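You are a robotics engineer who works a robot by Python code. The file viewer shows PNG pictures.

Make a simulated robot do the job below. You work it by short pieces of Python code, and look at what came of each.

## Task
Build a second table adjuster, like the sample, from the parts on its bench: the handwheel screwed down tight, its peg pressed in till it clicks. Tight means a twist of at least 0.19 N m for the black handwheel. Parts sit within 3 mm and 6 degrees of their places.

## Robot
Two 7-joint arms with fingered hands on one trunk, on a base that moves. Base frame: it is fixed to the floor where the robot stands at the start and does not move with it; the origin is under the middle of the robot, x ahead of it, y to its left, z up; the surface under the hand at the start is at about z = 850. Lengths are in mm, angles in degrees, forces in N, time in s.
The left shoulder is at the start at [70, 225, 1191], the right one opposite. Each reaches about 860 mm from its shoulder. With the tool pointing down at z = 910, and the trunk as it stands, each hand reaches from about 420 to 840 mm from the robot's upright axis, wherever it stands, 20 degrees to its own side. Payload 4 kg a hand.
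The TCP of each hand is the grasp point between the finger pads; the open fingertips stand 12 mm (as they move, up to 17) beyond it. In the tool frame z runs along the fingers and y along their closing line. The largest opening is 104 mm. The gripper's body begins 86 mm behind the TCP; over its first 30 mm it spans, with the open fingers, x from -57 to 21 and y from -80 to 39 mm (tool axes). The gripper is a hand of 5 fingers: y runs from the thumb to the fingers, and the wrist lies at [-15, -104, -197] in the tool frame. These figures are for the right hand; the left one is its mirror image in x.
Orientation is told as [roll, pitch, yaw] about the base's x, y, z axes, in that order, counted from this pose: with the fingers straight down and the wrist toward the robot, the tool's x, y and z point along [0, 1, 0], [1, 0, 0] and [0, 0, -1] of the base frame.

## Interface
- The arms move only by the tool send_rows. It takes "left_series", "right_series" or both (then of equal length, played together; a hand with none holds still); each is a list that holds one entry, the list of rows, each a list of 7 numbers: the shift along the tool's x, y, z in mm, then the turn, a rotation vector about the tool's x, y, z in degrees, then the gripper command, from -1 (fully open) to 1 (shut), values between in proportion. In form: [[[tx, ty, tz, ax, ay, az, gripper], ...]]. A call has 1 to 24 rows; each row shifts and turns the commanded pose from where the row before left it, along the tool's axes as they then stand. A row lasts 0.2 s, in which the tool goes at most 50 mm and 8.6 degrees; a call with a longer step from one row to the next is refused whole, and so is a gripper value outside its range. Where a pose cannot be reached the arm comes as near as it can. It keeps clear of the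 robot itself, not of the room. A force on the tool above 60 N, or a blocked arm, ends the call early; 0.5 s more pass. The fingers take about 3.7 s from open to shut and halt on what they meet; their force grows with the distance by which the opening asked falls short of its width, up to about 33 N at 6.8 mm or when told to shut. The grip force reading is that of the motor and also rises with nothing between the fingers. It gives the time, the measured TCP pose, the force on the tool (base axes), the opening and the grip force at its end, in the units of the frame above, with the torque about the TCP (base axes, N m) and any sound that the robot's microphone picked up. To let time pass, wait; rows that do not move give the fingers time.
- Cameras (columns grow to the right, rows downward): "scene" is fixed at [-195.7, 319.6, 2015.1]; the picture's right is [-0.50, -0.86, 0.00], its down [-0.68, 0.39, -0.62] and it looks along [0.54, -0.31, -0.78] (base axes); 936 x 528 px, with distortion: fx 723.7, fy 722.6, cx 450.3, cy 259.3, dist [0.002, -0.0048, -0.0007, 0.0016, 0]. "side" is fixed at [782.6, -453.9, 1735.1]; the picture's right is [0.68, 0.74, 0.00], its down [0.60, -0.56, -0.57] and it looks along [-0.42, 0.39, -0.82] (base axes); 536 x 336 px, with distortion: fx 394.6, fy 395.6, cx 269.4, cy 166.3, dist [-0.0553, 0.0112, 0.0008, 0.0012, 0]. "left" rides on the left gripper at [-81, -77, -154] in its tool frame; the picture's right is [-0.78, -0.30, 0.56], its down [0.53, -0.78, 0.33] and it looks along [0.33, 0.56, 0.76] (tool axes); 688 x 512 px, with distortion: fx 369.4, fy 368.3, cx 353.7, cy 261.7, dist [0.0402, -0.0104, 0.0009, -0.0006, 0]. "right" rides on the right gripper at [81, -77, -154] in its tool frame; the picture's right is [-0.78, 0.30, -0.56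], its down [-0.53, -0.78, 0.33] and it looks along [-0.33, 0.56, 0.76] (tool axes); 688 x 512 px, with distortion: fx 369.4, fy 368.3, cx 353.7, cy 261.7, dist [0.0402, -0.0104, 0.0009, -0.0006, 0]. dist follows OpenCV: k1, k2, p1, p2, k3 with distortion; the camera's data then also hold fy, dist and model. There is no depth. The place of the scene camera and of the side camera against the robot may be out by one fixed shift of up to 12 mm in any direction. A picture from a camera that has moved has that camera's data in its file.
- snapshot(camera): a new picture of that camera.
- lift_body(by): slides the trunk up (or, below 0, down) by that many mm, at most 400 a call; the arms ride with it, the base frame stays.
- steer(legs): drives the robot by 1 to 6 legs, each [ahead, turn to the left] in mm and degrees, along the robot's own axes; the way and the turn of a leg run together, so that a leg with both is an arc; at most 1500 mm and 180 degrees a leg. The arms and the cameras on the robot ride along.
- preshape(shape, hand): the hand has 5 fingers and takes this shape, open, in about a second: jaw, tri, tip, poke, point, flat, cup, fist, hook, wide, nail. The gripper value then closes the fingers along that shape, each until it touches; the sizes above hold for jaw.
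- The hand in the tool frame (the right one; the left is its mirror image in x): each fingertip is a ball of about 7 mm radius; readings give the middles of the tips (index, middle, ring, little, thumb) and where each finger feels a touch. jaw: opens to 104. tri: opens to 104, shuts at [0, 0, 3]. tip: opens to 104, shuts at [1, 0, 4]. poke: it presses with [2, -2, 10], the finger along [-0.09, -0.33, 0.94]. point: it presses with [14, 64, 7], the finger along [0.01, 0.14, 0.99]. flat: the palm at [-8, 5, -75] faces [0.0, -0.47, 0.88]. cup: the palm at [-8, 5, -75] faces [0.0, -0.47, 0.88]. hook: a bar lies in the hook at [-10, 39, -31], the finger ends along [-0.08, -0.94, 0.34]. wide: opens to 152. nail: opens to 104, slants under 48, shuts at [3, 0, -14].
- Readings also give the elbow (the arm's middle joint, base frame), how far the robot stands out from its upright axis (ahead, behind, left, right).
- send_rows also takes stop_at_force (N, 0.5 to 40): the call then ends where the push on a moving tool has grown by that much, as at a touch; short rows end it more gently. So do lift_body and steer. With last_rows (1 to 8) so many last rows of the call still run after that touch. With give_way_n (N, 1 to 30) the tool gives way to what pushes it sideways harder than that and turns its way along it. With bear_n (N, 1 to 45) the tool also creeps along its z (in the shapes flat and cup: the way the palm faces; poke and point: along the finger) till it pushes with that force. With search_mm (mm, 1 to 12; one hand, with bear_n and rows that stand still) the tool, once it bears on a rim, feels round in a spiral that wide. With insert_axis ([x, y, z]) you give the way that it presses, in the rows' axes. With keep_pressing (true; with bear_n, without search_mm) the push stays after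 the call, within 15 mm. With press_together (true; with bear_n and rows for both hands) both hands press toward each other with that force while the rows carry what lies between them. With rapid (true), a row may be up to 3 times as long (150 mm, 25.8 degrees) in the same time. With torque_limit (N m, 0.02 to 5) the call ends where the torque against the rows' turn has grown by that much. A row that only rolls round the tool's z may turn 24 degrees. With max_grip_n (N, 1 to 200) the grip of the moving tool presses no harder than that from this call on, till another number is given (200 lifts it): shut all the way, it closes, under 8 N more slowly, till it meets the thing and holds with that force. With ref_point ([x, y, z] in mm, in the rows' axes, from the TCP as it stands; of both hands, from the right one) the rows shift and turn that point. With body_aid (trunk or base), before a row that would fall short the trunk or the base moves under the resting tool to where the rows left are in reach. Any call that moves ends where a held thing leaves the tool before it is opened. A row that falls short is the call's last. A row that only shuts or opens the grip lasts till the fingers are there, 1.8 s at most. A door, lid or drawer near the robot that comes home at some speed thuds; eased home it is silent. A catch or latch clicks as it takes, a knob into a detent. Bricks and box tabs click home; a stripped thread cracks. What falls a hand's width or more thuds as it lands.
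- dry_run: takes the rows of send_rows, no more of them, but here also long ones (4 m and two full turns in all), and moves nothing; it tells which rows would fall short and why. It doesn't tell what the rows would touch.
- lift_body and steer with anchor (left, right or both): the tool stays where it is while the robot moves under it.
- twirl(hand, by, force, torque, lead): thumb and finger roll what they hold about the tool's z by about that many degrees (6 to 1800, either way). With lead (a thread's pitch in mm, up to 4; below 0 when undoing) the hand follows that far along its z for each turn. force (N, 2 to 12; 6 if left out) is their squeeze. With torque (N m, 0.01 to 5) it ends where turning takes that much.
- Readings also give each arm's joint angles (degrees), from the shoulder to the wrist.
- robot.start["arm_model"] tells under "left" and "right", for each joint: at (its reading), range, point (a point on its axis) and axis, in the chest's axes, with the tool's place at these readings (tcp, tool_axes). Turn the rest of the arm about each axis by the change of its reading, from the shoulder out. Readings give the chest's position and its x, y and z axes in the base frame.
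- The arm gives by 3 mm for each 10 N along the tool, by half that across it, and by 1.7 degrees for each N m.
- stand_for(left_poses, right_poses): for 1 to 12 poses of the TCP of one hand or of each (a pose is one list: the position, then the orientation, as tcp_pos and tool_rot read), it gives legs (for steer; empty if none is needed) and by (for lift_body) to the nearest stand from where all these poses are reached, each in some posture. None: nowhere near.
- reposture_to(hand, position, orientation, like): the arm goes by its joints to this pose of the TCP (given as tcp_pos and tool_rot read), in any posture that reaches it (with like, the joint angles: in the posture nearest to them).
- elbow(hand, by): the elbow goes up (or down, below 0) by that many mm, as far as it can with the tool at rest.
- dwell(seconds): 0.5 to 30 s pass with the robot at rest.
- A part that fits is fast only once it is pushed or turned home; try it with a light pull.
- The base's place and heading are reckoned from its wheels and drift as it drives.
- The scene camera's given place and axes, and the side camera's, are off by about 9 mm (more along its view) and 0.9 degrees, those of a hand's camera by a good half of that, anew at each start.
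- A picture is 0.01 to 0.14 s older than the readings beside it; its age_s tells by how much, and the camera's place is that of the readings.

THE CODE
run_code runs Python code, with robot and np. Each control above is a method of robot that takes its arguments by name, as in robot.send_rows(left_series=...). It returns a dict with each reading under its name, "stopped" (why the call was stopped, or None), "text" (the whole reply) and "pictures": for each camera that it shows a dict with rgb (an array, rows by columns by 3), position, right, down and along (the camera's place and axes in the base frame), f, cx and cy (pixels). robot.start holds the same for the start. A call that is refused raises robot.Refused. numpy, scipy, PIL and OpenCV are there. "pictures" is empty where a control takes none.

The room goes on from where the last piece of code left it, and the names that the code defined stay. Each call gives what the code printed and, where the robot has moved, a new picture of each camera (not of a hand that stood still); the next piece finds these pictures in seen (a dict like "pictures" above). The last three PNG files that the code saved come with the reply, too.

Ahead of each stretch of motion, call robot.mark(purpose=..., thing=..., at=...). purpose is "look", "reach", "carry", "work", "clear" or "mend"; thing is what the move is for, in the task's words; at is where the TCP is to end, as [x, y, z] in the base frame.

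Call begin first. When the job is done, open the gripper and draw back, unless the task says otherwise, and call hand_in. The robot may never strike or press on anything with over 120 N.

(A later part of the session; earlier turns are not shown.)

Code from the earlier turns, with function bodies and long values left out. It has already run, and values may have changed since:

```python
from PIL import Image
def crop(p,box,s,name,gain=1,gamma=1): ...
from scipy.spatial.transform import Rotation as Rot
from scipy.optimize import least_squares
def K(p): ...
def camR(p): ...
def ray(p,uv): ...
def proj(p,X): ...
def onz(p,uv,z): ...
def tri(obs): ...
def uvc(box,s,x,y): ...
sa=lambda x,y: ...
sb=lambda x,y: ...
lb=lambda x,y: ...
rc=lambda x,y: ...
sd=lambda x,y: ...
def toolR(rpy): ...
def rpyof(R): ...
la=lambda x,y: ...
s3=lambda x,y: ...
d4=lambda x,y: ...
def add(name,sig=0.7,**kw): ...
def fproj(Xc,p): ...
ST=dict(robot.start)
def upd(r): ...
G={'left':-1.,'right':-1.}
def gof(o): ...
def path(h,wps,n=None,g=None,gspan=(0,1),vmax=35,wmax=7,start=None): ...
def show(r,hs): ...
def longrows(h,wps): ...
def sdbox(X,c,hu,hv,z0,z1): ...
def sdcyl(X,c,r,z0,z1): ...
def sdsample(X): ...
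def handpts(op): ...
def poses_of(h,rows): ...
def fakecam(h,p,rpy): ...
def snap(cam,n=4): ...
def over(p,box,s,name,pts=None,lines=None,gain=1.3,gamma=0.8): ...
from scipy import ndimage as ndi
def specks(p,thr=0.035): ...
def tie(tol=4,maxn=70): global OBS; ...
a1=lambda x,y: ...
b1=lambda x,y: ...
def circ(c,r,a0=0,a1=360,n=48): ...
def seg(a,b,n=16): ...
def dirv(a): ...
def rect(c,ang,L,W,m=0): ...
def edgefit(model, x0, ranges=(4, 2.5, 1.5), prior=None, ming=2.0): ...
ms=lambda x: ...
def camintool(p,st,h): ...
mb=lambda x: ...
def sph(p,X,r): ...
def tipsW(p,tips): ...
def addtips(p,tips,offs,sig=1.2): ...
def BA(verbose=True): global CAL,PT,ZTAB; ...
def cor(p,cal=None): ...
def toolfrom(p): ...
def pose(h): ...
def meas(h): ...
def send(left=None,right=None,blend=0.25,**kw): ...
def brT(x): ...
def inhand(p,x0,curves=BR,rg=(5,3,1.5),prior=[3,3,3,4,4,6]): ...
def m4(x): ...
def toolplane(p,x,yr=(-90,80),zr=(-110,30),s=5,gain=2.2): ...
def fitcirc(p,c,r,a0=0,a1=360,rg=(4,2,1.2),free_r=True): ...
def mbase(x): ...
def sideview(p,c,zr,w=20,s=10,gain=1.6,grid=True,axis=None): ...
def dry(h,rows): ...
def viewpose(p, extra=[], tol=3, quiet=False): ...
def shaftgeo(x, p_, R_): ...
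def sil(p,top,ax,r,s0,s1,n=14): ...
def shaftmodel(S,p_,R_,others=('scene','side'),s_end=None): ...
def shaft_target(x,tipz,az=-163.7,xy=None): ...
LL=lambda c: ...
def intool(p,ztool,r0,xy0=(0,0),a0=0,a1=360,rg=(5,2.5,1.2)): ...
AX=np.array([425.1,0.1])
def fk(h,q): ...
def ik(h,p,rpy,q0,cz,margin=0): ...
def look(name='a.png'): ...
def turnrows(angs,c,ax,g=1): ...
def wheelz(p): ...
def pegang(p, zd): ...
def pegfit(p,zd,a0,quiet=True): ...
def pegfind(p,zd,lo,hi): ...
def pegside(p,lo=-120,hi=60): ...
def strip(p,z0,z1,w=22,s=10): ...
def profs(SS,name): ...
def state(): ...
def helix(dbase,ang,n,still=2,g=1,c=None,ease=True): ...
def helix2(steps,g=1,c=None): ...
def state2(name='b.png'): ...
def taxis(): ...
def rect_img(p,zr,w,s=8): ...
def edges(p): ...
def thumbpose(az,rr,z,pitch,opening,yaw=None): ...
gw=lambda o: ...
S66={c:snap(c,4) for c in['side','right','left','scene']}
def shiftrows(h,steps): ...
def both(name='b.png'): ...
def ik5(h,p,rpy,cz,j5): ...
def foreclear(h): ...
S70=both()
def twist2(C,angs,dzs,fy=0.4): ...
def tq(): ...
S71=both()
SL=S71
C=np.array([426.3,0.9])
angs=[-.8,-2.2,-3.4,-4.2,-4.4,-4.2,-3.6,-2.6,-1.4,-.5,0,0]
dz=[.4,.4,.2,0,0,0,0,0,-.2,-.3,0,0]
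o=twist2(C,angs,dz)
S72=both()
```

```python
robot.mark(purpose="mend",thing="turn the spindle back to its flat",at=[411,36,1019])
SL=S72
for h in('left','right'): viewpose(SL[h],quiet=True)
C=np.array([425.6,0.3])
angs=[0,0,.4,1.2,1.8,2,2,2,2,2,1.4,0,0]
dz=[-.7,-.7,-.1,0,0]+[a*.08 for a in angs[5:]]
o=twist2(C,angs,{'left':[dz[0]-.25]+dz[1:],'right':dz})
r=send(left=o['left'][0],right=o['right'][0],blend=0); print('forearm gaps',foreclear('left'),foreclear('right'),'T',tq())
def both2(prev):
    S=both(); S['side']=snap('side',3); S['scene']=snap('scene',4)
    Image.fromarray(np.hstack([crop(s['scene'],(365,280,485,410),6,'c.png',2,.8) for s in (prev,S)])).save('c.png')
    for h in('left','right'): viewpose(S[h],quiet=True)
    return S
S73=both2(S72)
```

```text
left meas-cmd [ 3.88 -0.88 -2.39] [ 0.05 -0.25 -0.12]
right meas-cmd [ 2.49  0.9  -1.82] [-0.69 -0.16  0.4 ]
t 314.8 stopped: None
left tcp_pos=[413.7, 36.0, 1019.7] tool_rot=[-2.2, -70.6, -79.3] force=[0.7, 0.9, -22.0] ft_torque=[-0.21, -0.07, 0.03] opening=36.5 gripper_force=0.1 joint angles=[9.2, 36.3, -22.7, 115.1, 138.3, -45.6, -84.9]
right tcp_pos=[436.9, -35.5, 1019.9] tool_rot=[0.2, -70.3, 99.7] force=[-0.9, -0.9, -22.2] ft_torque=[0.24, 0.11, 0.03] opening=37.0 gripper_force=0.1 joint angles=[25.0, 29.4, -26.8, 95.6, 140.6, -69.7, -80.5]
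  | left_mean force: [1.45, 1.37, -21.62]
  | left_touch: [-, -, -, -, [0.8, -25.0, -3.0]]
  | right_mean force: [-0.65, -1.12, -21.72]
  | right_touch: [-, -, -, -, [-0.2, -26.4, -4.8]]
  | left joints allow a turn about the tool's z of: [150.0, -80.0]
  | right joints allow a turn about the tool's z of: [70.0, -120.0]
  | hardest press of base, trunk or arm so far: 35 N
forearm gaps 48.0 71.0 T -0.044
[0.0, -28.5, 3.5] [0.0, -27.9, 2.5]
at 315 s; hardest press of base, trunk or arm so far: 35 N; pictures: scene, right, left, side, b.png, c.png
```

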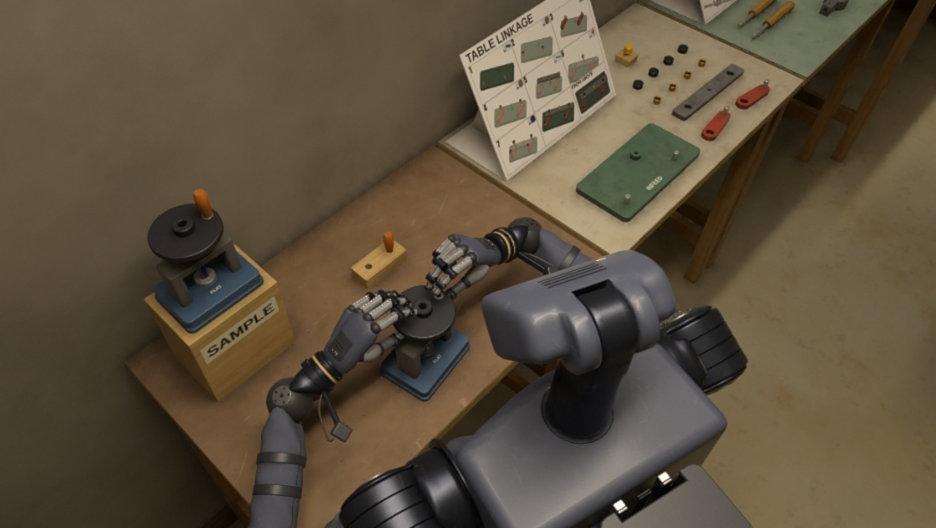

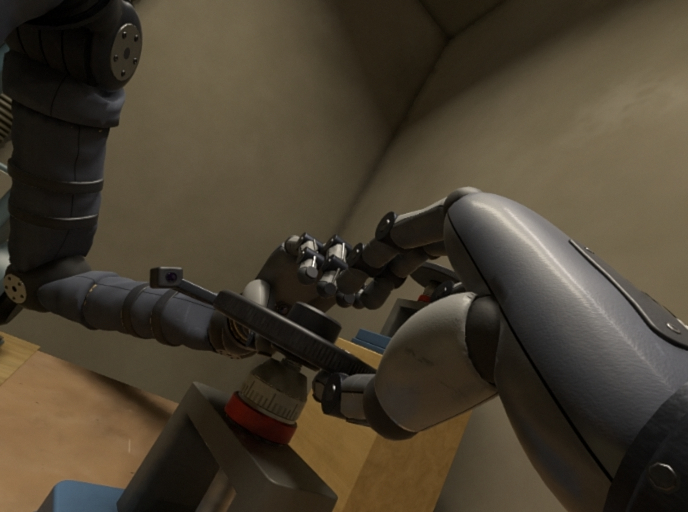

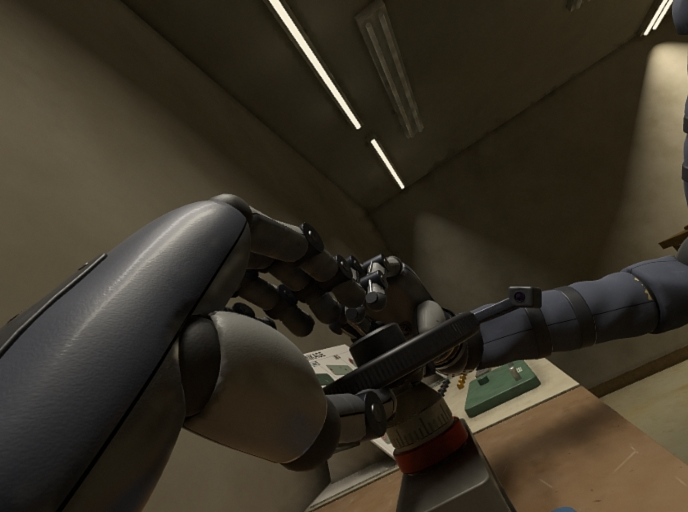

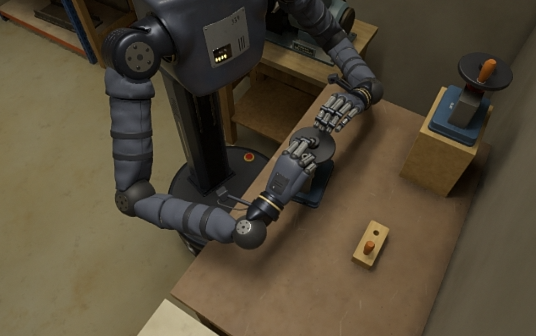

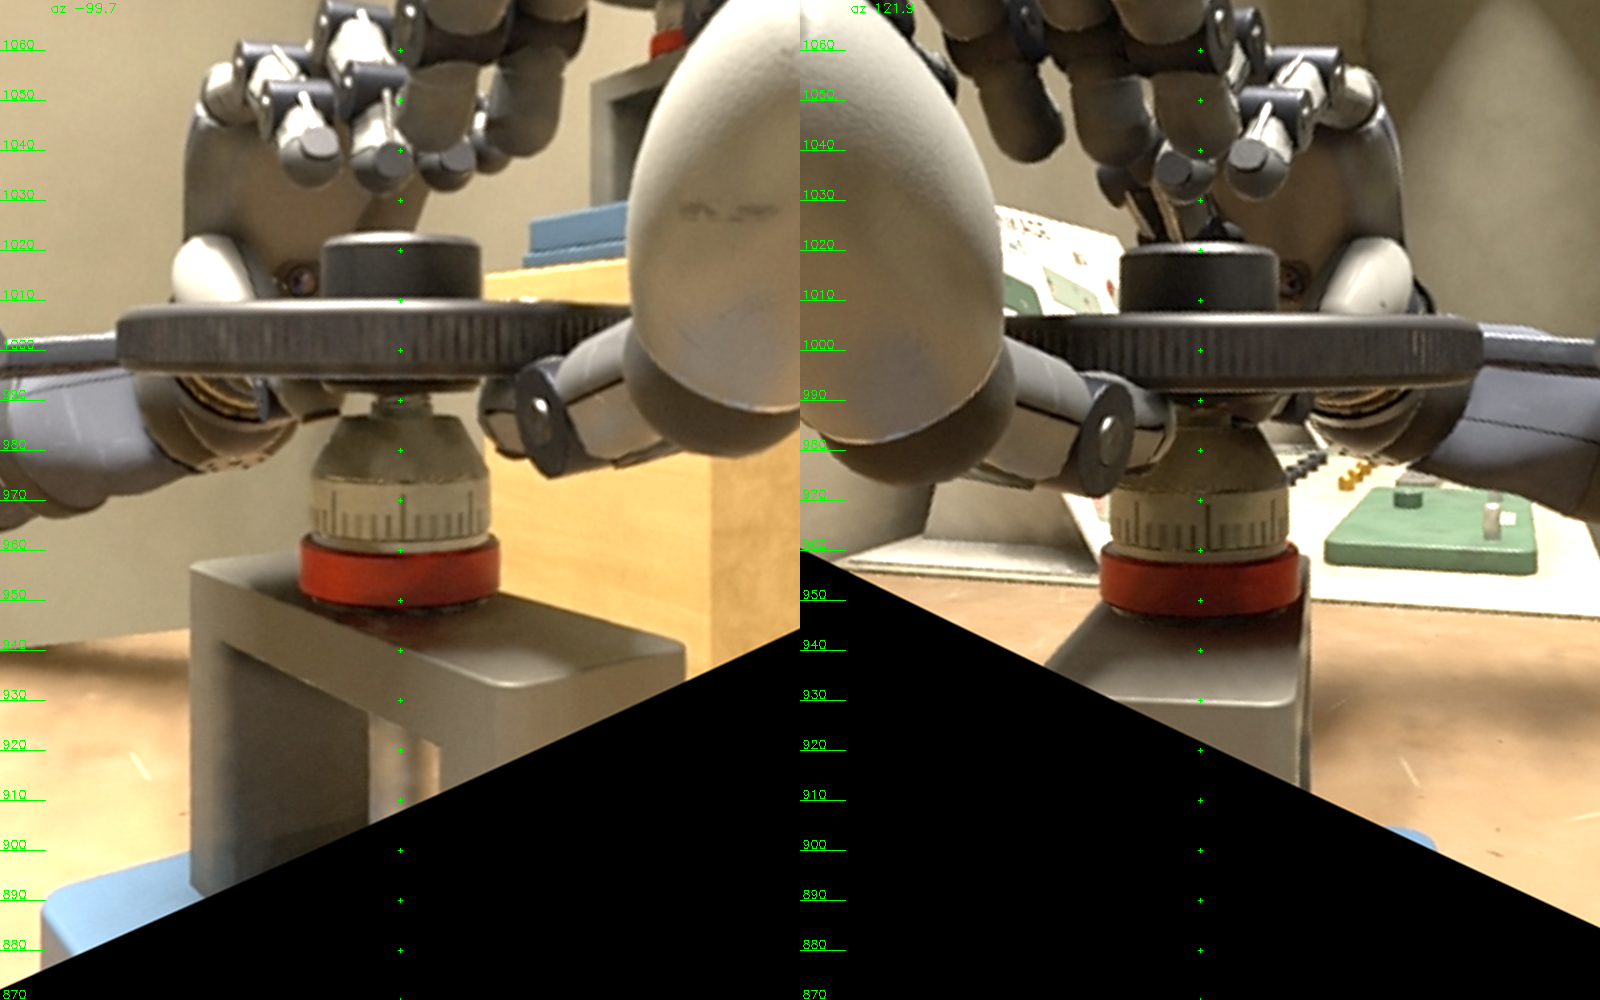

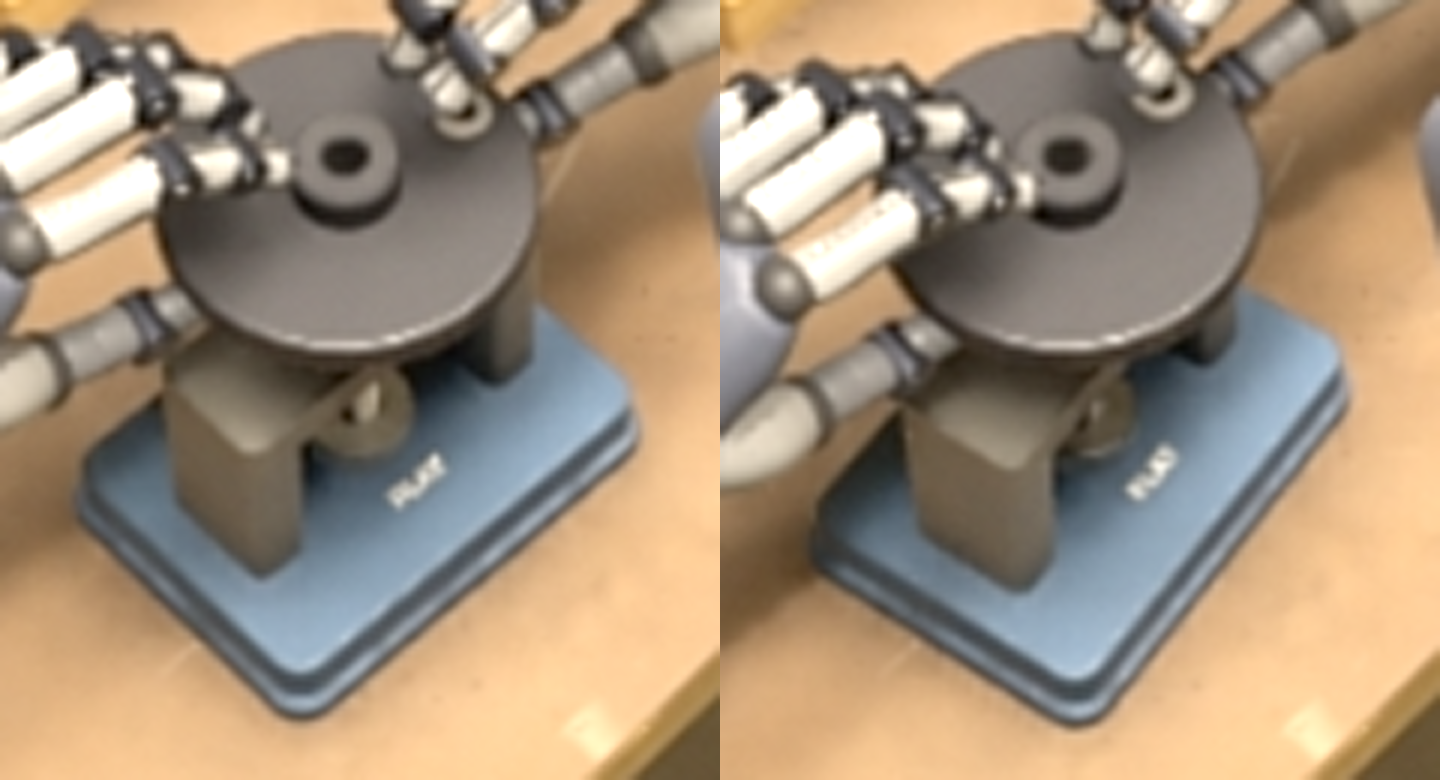

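```python
def sample_base(p,x):
    q=cor(p); U,V=np.meshgrid(np.arange(-66,-24,1.),np.arange(-92,92,1.)); X=np.r_[x[0],x[1],873.5]+U.reshape(-1,1)*dirv(x[2])+V.reshape(-1,1)*dirv(x[2]+90)
    uv=fproj((X-q['position'])@camR(q),q)
    if 'bl' not in p:
        f=p['f32']; p['bl']=ndi.gaussian_filter((f[...,2]-f[...,0])/(f.sum(2)+20),1.)
    return ndi.map_coordinates(p['bl'],[uv[:,1],uv[:,0]],order=1)
REFB=sample_base(S66['scene'],[*AX,16.3])
def basepose(p):
    a=min(np.arange(-10,60,2.),key=lambda a:np.sum((sample_base(p,[*AX,a])-REFB)**2))
    return least_squares(lambda x:sample_base(p,x)-REFB,[*AX,a],diff_step=None,x_scale=1,jac='3-point').x
def gapz(S):
    out=[]
    for c,(u0,u1) in(('right',(-45,-25)),('left',(25,45))):
        s=8;A=rect_img(S[c],(940,1070),60,s)
        red=(A[...,0]-A[...,1])[:,int((60-(10 if c=='right' else -2))*s):int((60+(-2 if c=='right' else 10))*s)].mean(1); zt=1070-ndi.gaussian_filter1d(red,4,order=1)[int(80*s):].argmax()/s-80
        g=np.log(A.mean(2)+3)[:,(60-6)*s:(60+6)*s].mean(1)
        out.append(zt)
    return out
for k in['S66','S70','S71','S72','S73']: S=globals()[k]; print(k,basepose(S['scene']),gapz(S))
```

```text
code122:16: RuntimeWarning: invalid value encountered in log
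  g=np.log(A.mean(2)+3)[:,(60-6)*s:(60+6)*s].mean(1)
S66 [425.1   0.1  16.3] [np.float64(960.0), np.float64(959.375)]
S70 [427.63   1.12  16.58] [np.float64(960.5), np.float64(957.625)]
S71 [429.54   1.74  37.92] [np.float64(960.375), np.float64(958.625)]
S72 [426.47   0.13  13.88] [np.float64(958.625), np.float64(958.0)]
S73 [426.49   0.55  24.86] [np.float64(957.875), np.float64(957.75)]
at 315 s; hardest press of base, trunk or arm so far: 35 N; pictures: none, as the robot has not moved
```

```python
robot.mark(purpose="mend",thing="turn the spindle back to its flat",at=[405,33,1019])
SL=S73; C=np.array([424.9,0.3])
angs=[0,0,.5,.8,.8]+[.6]*13+[0,0]
dz=[-1.1,-1.0,0,0,0]+[.06]*13+[0,0]
o=twist2(C,angs,dz)
r=send(left=o['left'][0],right=o['right'][0],blend=0); print('forearm gaps',foreclear('left'),foreclear('right'),'T',tq(),'turned',sum(angs))
S74=both2(S73); print(basepose(S74['scene']))
```

```text
left meas-cmd [ 2.27 -0.31 -1.17] [ 0.21 -0.35 -0.05]
right meas-cmd [ 3.26 -0.82 -0.97] [-0.68  0.05  0.03]
t 319.0 stopped: None
left tcp_pos=[405.0, 33.7, 1019.6] tool_rot=[-2.0, -70.7, -75.3] force=[0.8, 1.1, -17.8] ft_torque=[-0.15, -0.11, 0.03] opening=35.6 gripper_force=0.1 joint angles=[5.1, 36.6, -21.6, 119.5, 136.1, -40.2, -85.5]
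right tcp_pos=[445.1, -34.3, 1019.4] tool_rot=[0.2, -70.1, 103.3] force=[-1.7, -1.5, -20.2] ft_torque=[0.22, 0.07, 0.01] opening=36.3 gripper_force=0.1 joint angles=[28.6, 27.4, -28.3, 90.7, 141.0, -74.3, -80.1]
  | left_mean force: [1.82, 1.55, -17.47]
  | left_touch: [-, -, -, -, [-2.0, -23.7, -2.1]]
  | right_mean force: [-1.4, -0.99, -19.51]
  | right_touch: [-, -, -, -, [-0.1, -25.1, -3.7]]
  | left joints allow a turn about the tool's z of: [160.0, -70.0]
  | right joints allow a turn about the tool's z of: [80.0, -110.0]
  | hardest press of base, trunk or arm so far: 35 N
forearm gaps 48.0 69.0 T -0.12 turned 9.9
[0.0, -27.9, 4.5] [0.2, -27.8, 3.3]
[426.4    0.56  26.12]
at 319 s; hardest press of base, trunk or arm so far: 35 N; pictures: scene, right, left, side, b.png, c.png
```

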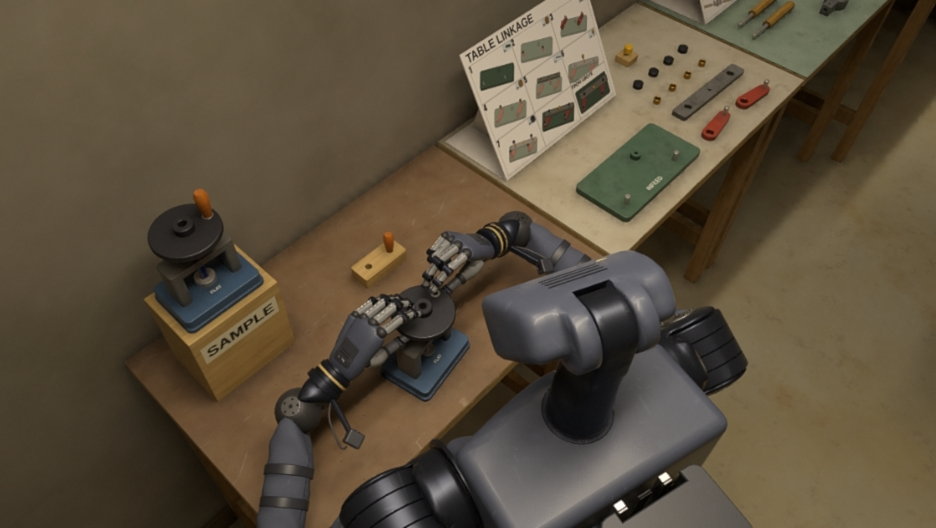

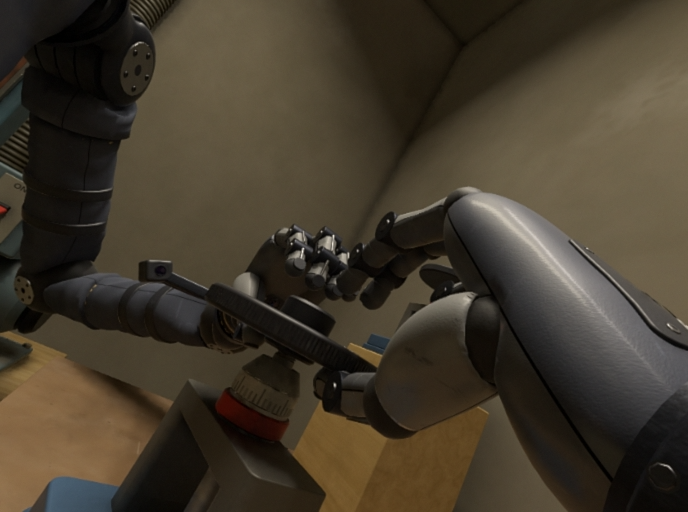

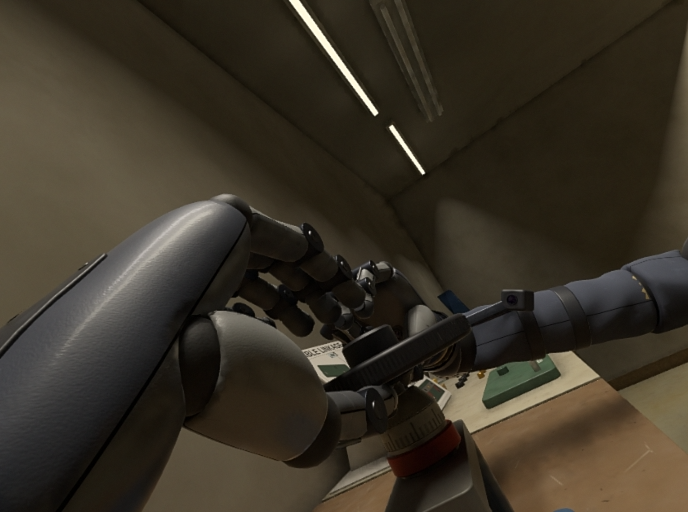

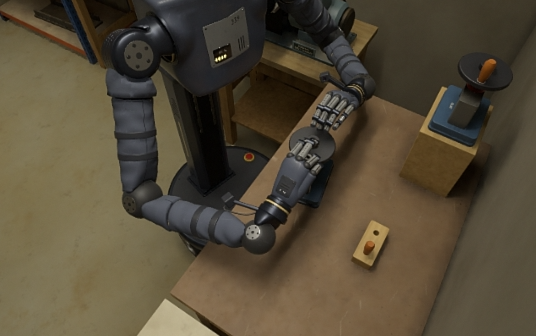

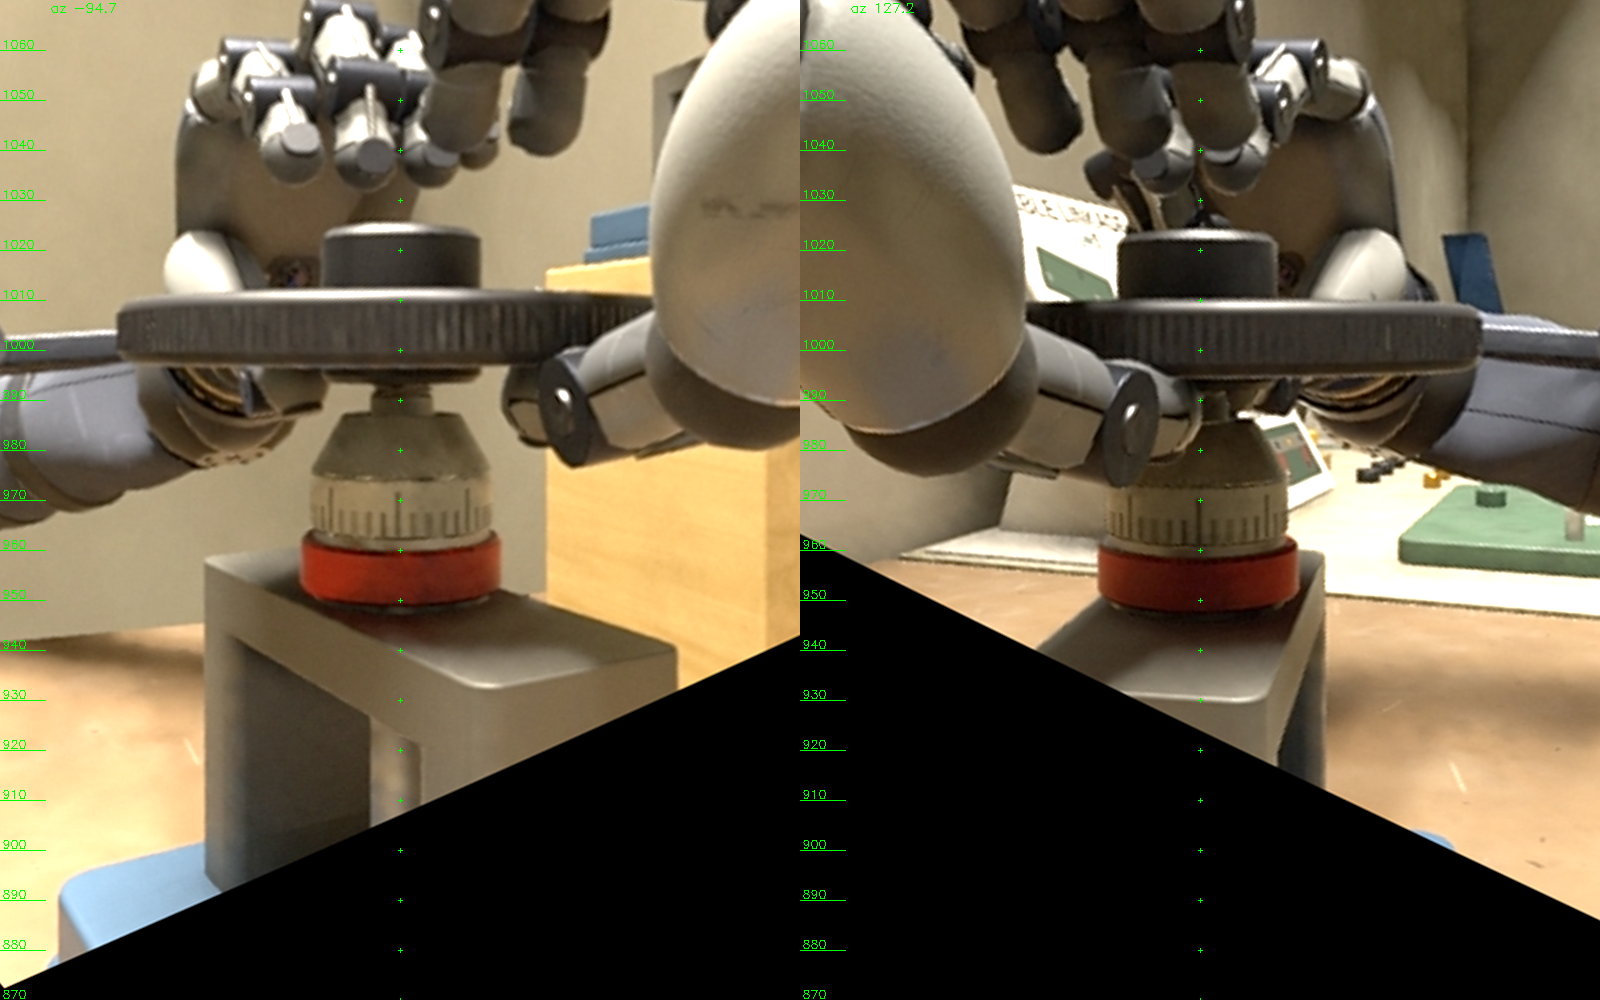

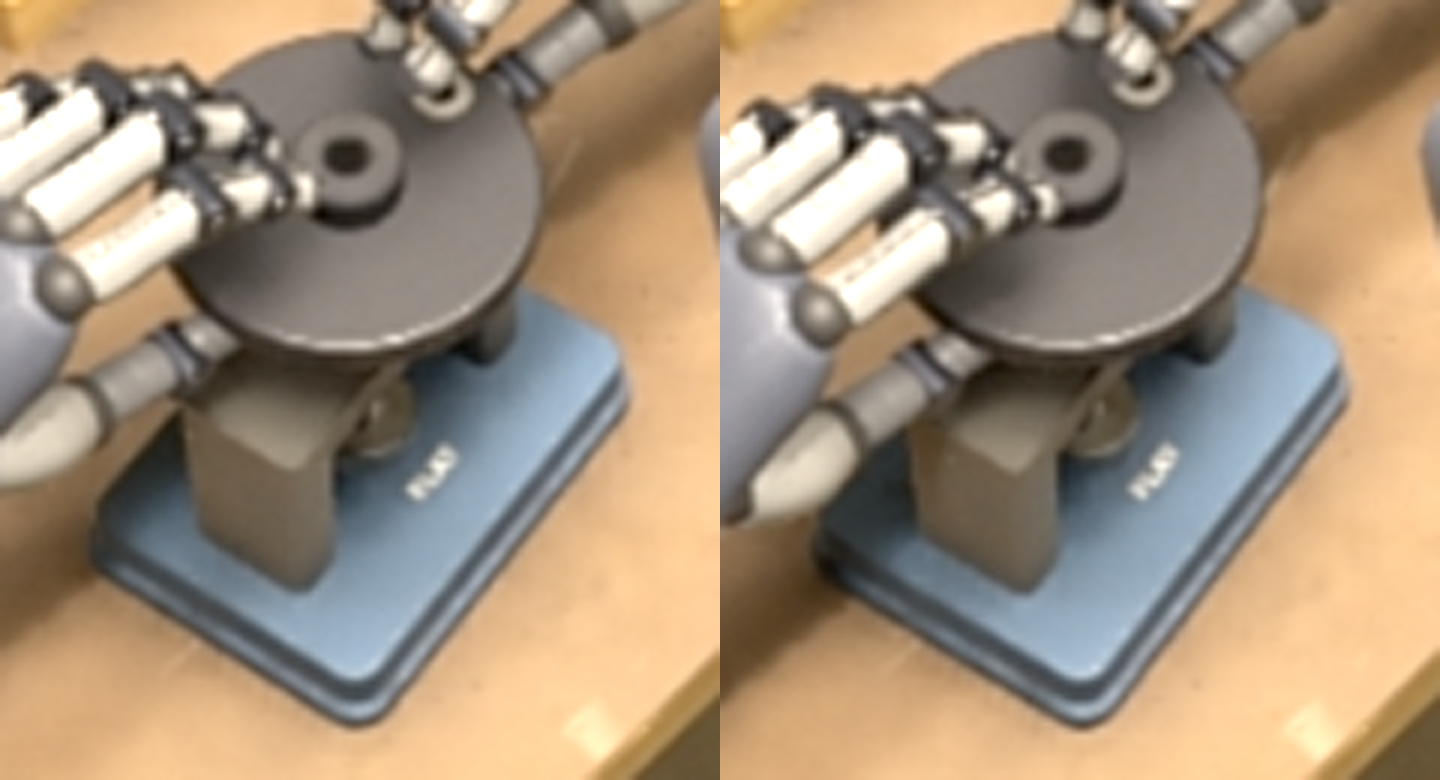

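```python
robot.mark(purpose="mend",thing="turn the spindle back to its flat",at=[388,18,1024])
SL=S74; tot=21.6
for it in range(2):
    Fl,Fr=-ST['left_mean force'][2],-ST['right_mean force'][2]
    angs=[.7]*22+[0,0]
    dzs={h:[.1+(18.5-F)*.35/22]*22+[0,0] for h,F in(('left',Fl),('right',Fr))}
    o=twist2(C,angs,dzs,fy=0.45)
    r=send(left=o['left'][0],right=o['right'][0],blend=0); tot+=sum(angs)
    SL=both2(S74); b=basepose(SL['scene']); F=-ST['left_mean force'][2]-ST['right_mean force'][2]
    print('== forearm gaps',foreclear('left'),foreclear('right'),'T',tq(),'tot',tot,'F',F,'base',b)
    if F<30 or F>42 or b[2]>30 or tq()>-0.05: break
S75=SL
```

```text
left meas-cmd [ 2.13 -0.42 -0.56] [-1.15 -0.18  1.18]
right meas-cmd [ 0.3  -0.29 -0.88] [-0.22  0.08 -0.26]
t 324.1 stopped: None
left tcp_pos=[394.8, 26.5, 1022.8] tool_rot=[-3.3, -70.5, -67.2] force=[0.9, 0.6, -21.5] ft_torque=[-0.21, -0.09, 0.04] opening=36.1 gripper_force=0.1 joint angles=[0.1, 37.3, -22.1, 126.3, 132.2, -29.9, -85.8]
right tcp_pos=[452.1, -26.8, 1021.3] tool_rot=[0.6, -70.1, 110.0] force=[-1.1, -1.7, -18.5] ft_torque=[0.17, 0.13, -0.01] opening=36.3 gripper_force=0.0 joint angles=[34.6, 23.4, -30.7, 82.1, 141.7, -82.3, -79.3]
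  | left_mean force: [1.01, 1.34, -21.08]
  | left_touch: [-, -, -, -, [0.2, -26.5, -3.3]]
  | right_mean force: [-1.15, -1.94, -19.27]
  | right_touch: [-, -, -, -, [-1.6, -23.9, -3.0]]
  | left joints allow a turn about the tool's z of: [190.0, -50.0]
  | right joints allow a turn about the tool's z of: [260.0, -100.0]
  | hardest press of base, trunk or arm so far: 35 N
[0.9, -29.2, 2.3] [-1.6, -27.1, 2.8]
== forearm gaps 53.0 68.0 T -0.121 tot 37.0 F 40.349999999999994 base [426.42   1.06  27.25]
left meas-cmd [ 2.27 -0.96 -1.07] [-1.17 -0.22  1.27]
right meas-cmd [ 0.41 -0.6  -0.61] [-0.08  0.19 -0.22]
t 328.9 stopped: None
left tcp_pos=[387.5, 16.3, 1023.5] tool_rot=[-3.3, -70.6, -60.2] force=[0.3, 0.9, -20.2] ft_torque=[-0.13, -0.1, 0.06] opening=36.5 gripper_force=0.1 joint angles=[-4.2, 36.6, -24.2, 131.7, 126.1, -19.7, -86.4]
right tcp_pos=[460.0, -17.9, 1023.5] tool_rot=[0.7, -70.0, 117.0] force=[-0.2, -1.2, -19.7] ft_torque=[0.16, 0.12, 0.0] opening=36.2 gripper_force=0.2 joint angles=[40.4, 18.8, -33.1, 73.0, 142.0, -90.4, -79.0]
  | left_mean force: [-0.38, 1.11, -20.16]
  | left_touch: [-, -, -, -, [1.2, -24.5, -3.7]]
  | right_mean force: [-0.67, -1.22, -20.14]
  | right_touch: [-, -, -, -, [-0.2, -24.8, -3.2]]
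  | left joints allow a turn about the tool's z of: [180.0, -40.0]
  | right joints allow a turn about the tool's z of: [270.0, -80.0]
  | hardest press of base, trunk or arm so far: 35 N
[0.6, -27.9, 2.9] [-0.1, -27.8, 2.2]
== forearm gaps 58.0 72.0 T -0.03 tot 52.4 F 40.3 base [426.33   0.95  27.39]
at 329 s; hardest press of base, trunk or arm so far: 35 N; pictures: scene, right, left, side, b.png, c.png
```

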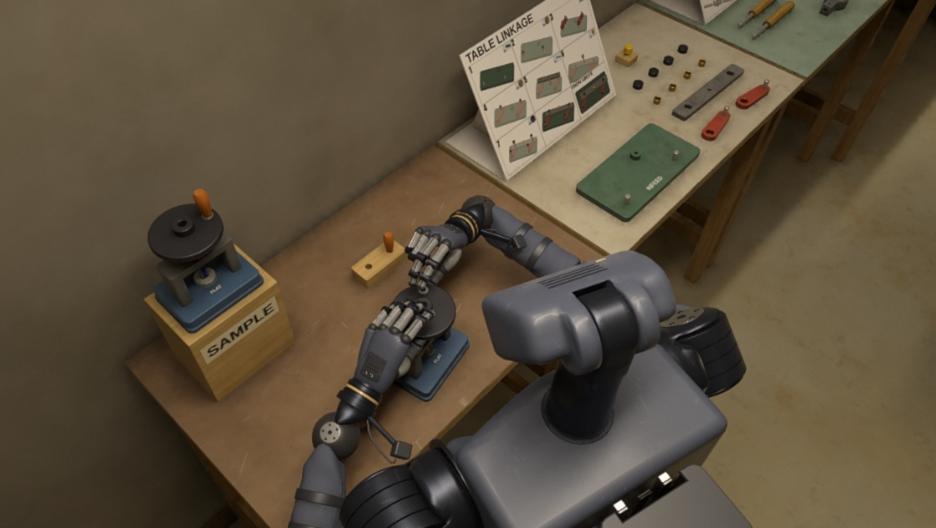

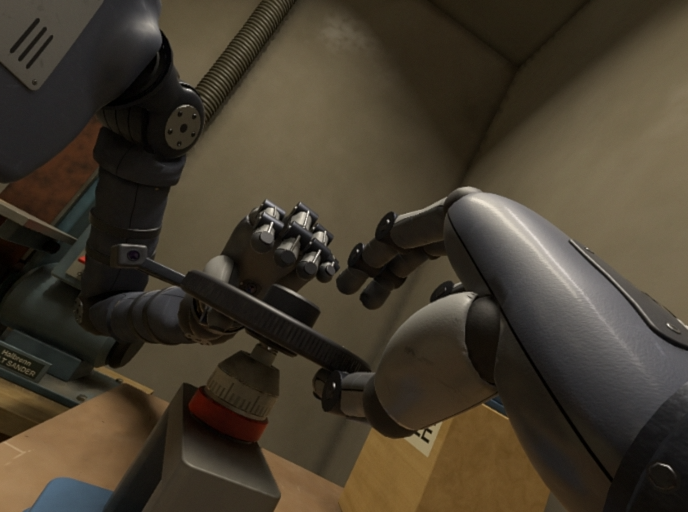

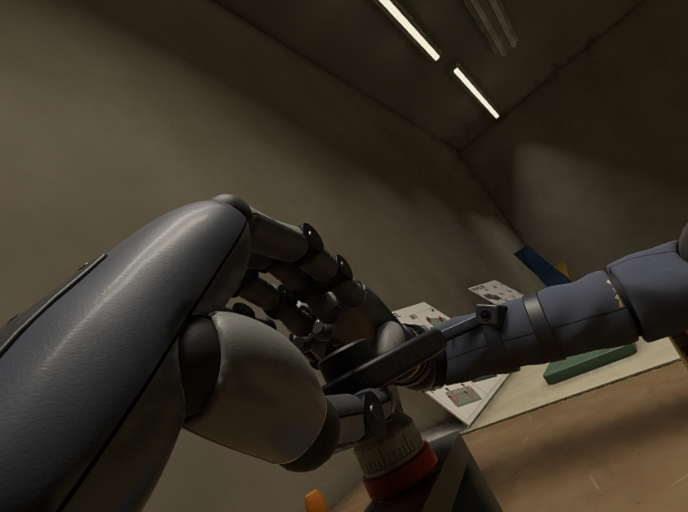

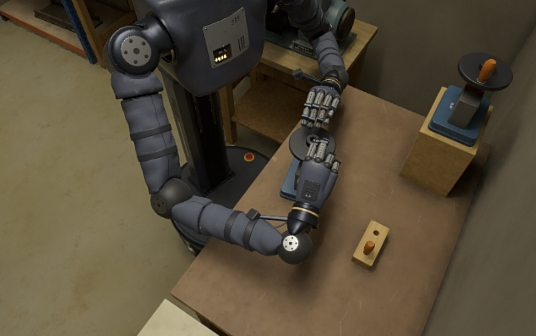

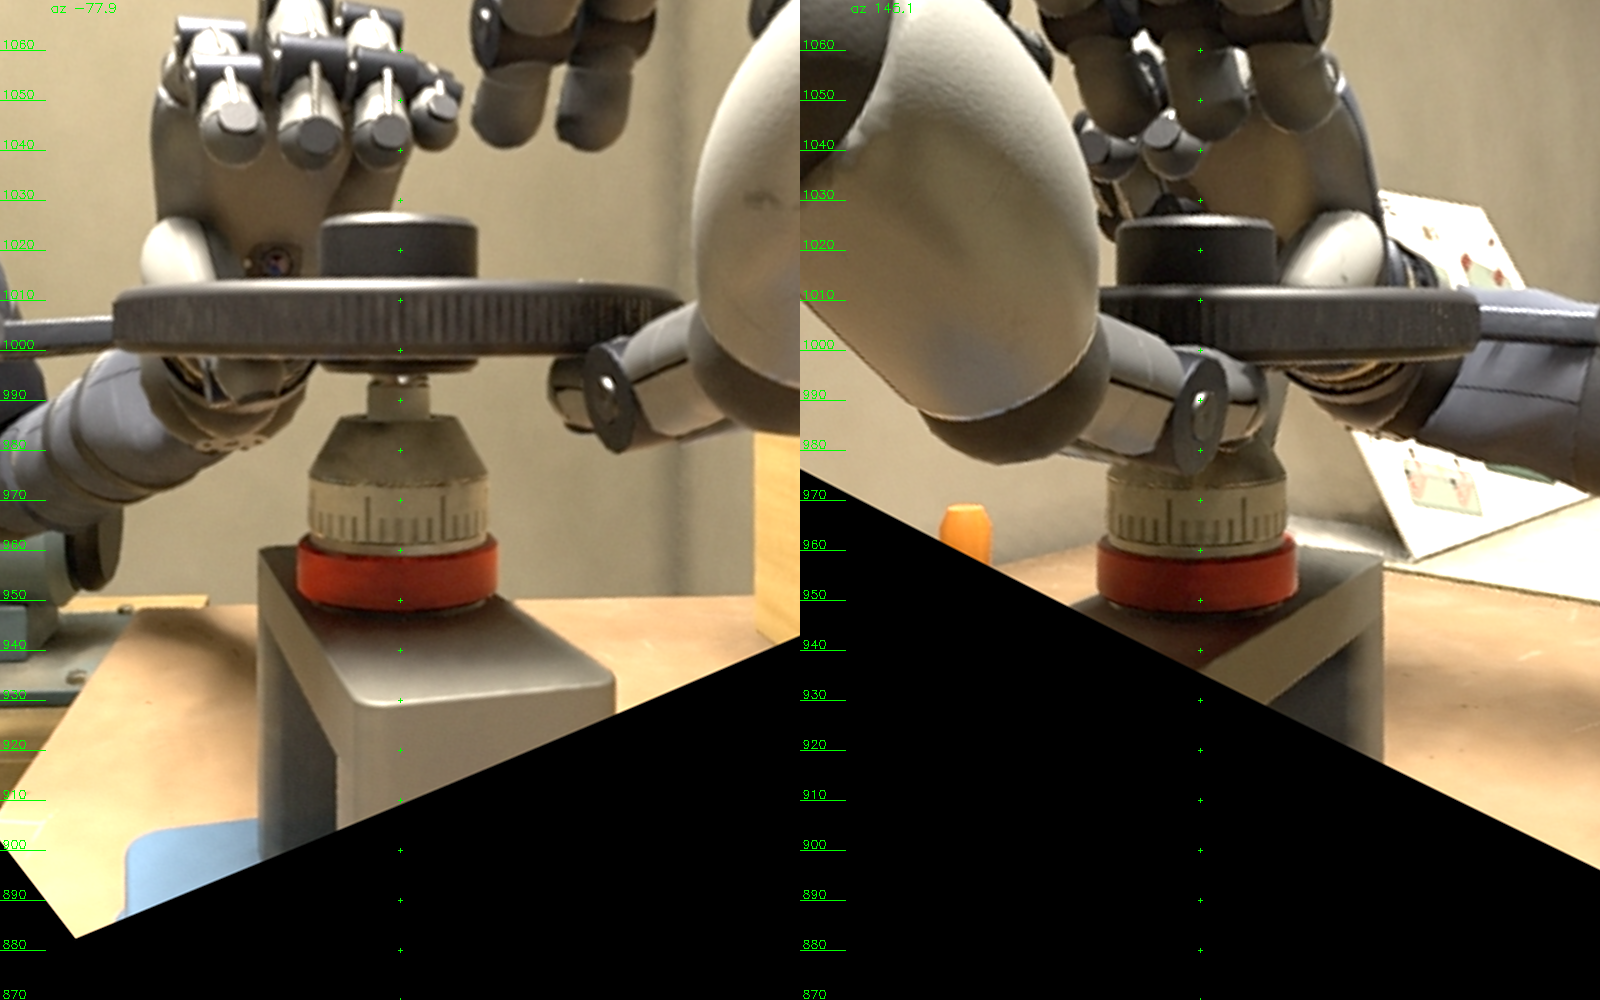

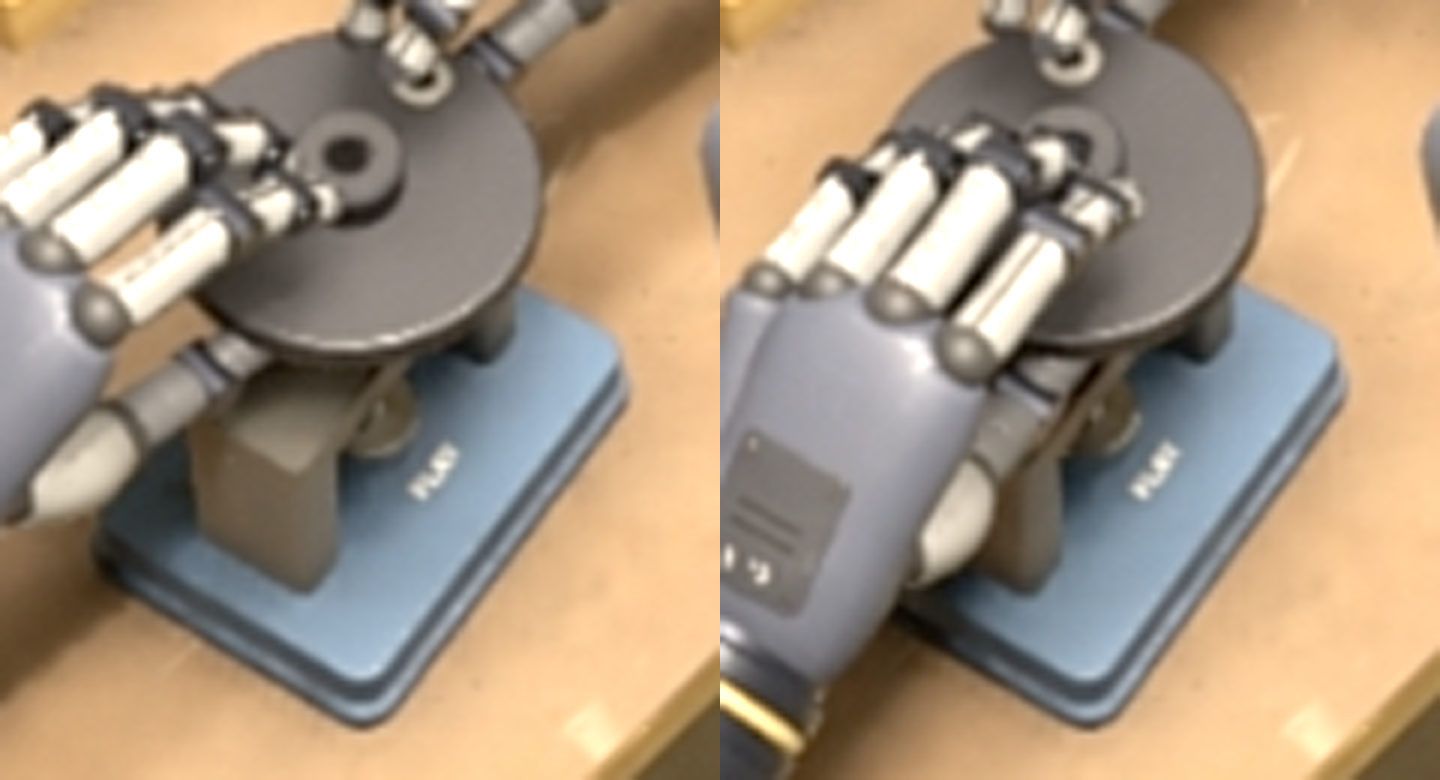

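```python
robot.mark(purpose="mend",thing="draw the wedged spindle out of its socket",at=[410,36,1040])
u=np.linspace(0,1,23); e=np.diff(0.45*u+0.55*(3*u**2-2*u**3))
angs=list(-36*e)+[0,0]; dz=[.06]*11+[.17]*11+[0,0]
o=twist2(C,angs,dz,fy=0.45)
r=send(left=o['left'][0],right=o['right'][0],blend=0); tot+=sum(angs)
SL=S76=both2(S75); b=basepose(SL['scene']); F=-ST['left_mean force'][2]-ST['right_mean force'][2]
print('== forearm gaps',foreclear('left'),foreclear('right'),'T',tq(),'tot',tot,'F',F,'base',b)
```

```text
left meas-cmd [ 2.37 -1.83 -3.18] [-1.06 -0.31  1.18]
right meas-cmd [ 3.77  0.09 -2.53] [-1.16 -0.23  0.64]
t 334.1 stopped: None
left tcp_pos=[408.5, 34.2, 1024.1] tool_rot=[-3.4, -70.6, -76.3] force=[-0.9, -0.9, -23.8] ft_torque=[-0.25, -0.03, -0.05] opening=35.7 gripper_force=0.0 joint angles=[7.7, 37.0, -22.3, 118.0, 137.4, -42.2, -83.9]
right tcp_pos=[442.5, -34.6, 1024.1] tool_rot=[-0.2, -70.4, 101.5] force=[2.3, 0.3, -21.4] ft_torque=[0.26, 0.03, -0.03] opening=36.2 gripper_force=0.0 joint angles=[26.9, 28.1, -26.9, 93.8, 140.4, -71.4, -79.4]
  | left_mean force: [-1.1, -0.29, -23.99]
  | left_touch: [-, -, -, -, [0.0, -25.0, -2.6]]
  | right_mean force: [1.45, 0.29, -21.34]
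  | right_touch: [-, -, -, -, [0.0, -25.9, -3.2]]
  | left joints allow a turn about the tool's z of: [150.0, -70.0]
  | right joints allow a turn about the tool's z of: [70.0, -120.0]
  | hardest press of base, trunk or arm so far: 35 N
[0.6, -27.9, 2.9] [0.1, -28.4, 2.9]
== forearm gaps 51.0 72.0 T 0.018 tot 16.4 F 45.33 base [425.27  -0.41   7.96]
at 334 s; hardest press of base, trunk or arm so far: 35 N; pictures: scene, right, left, side, b.png, c.png
```

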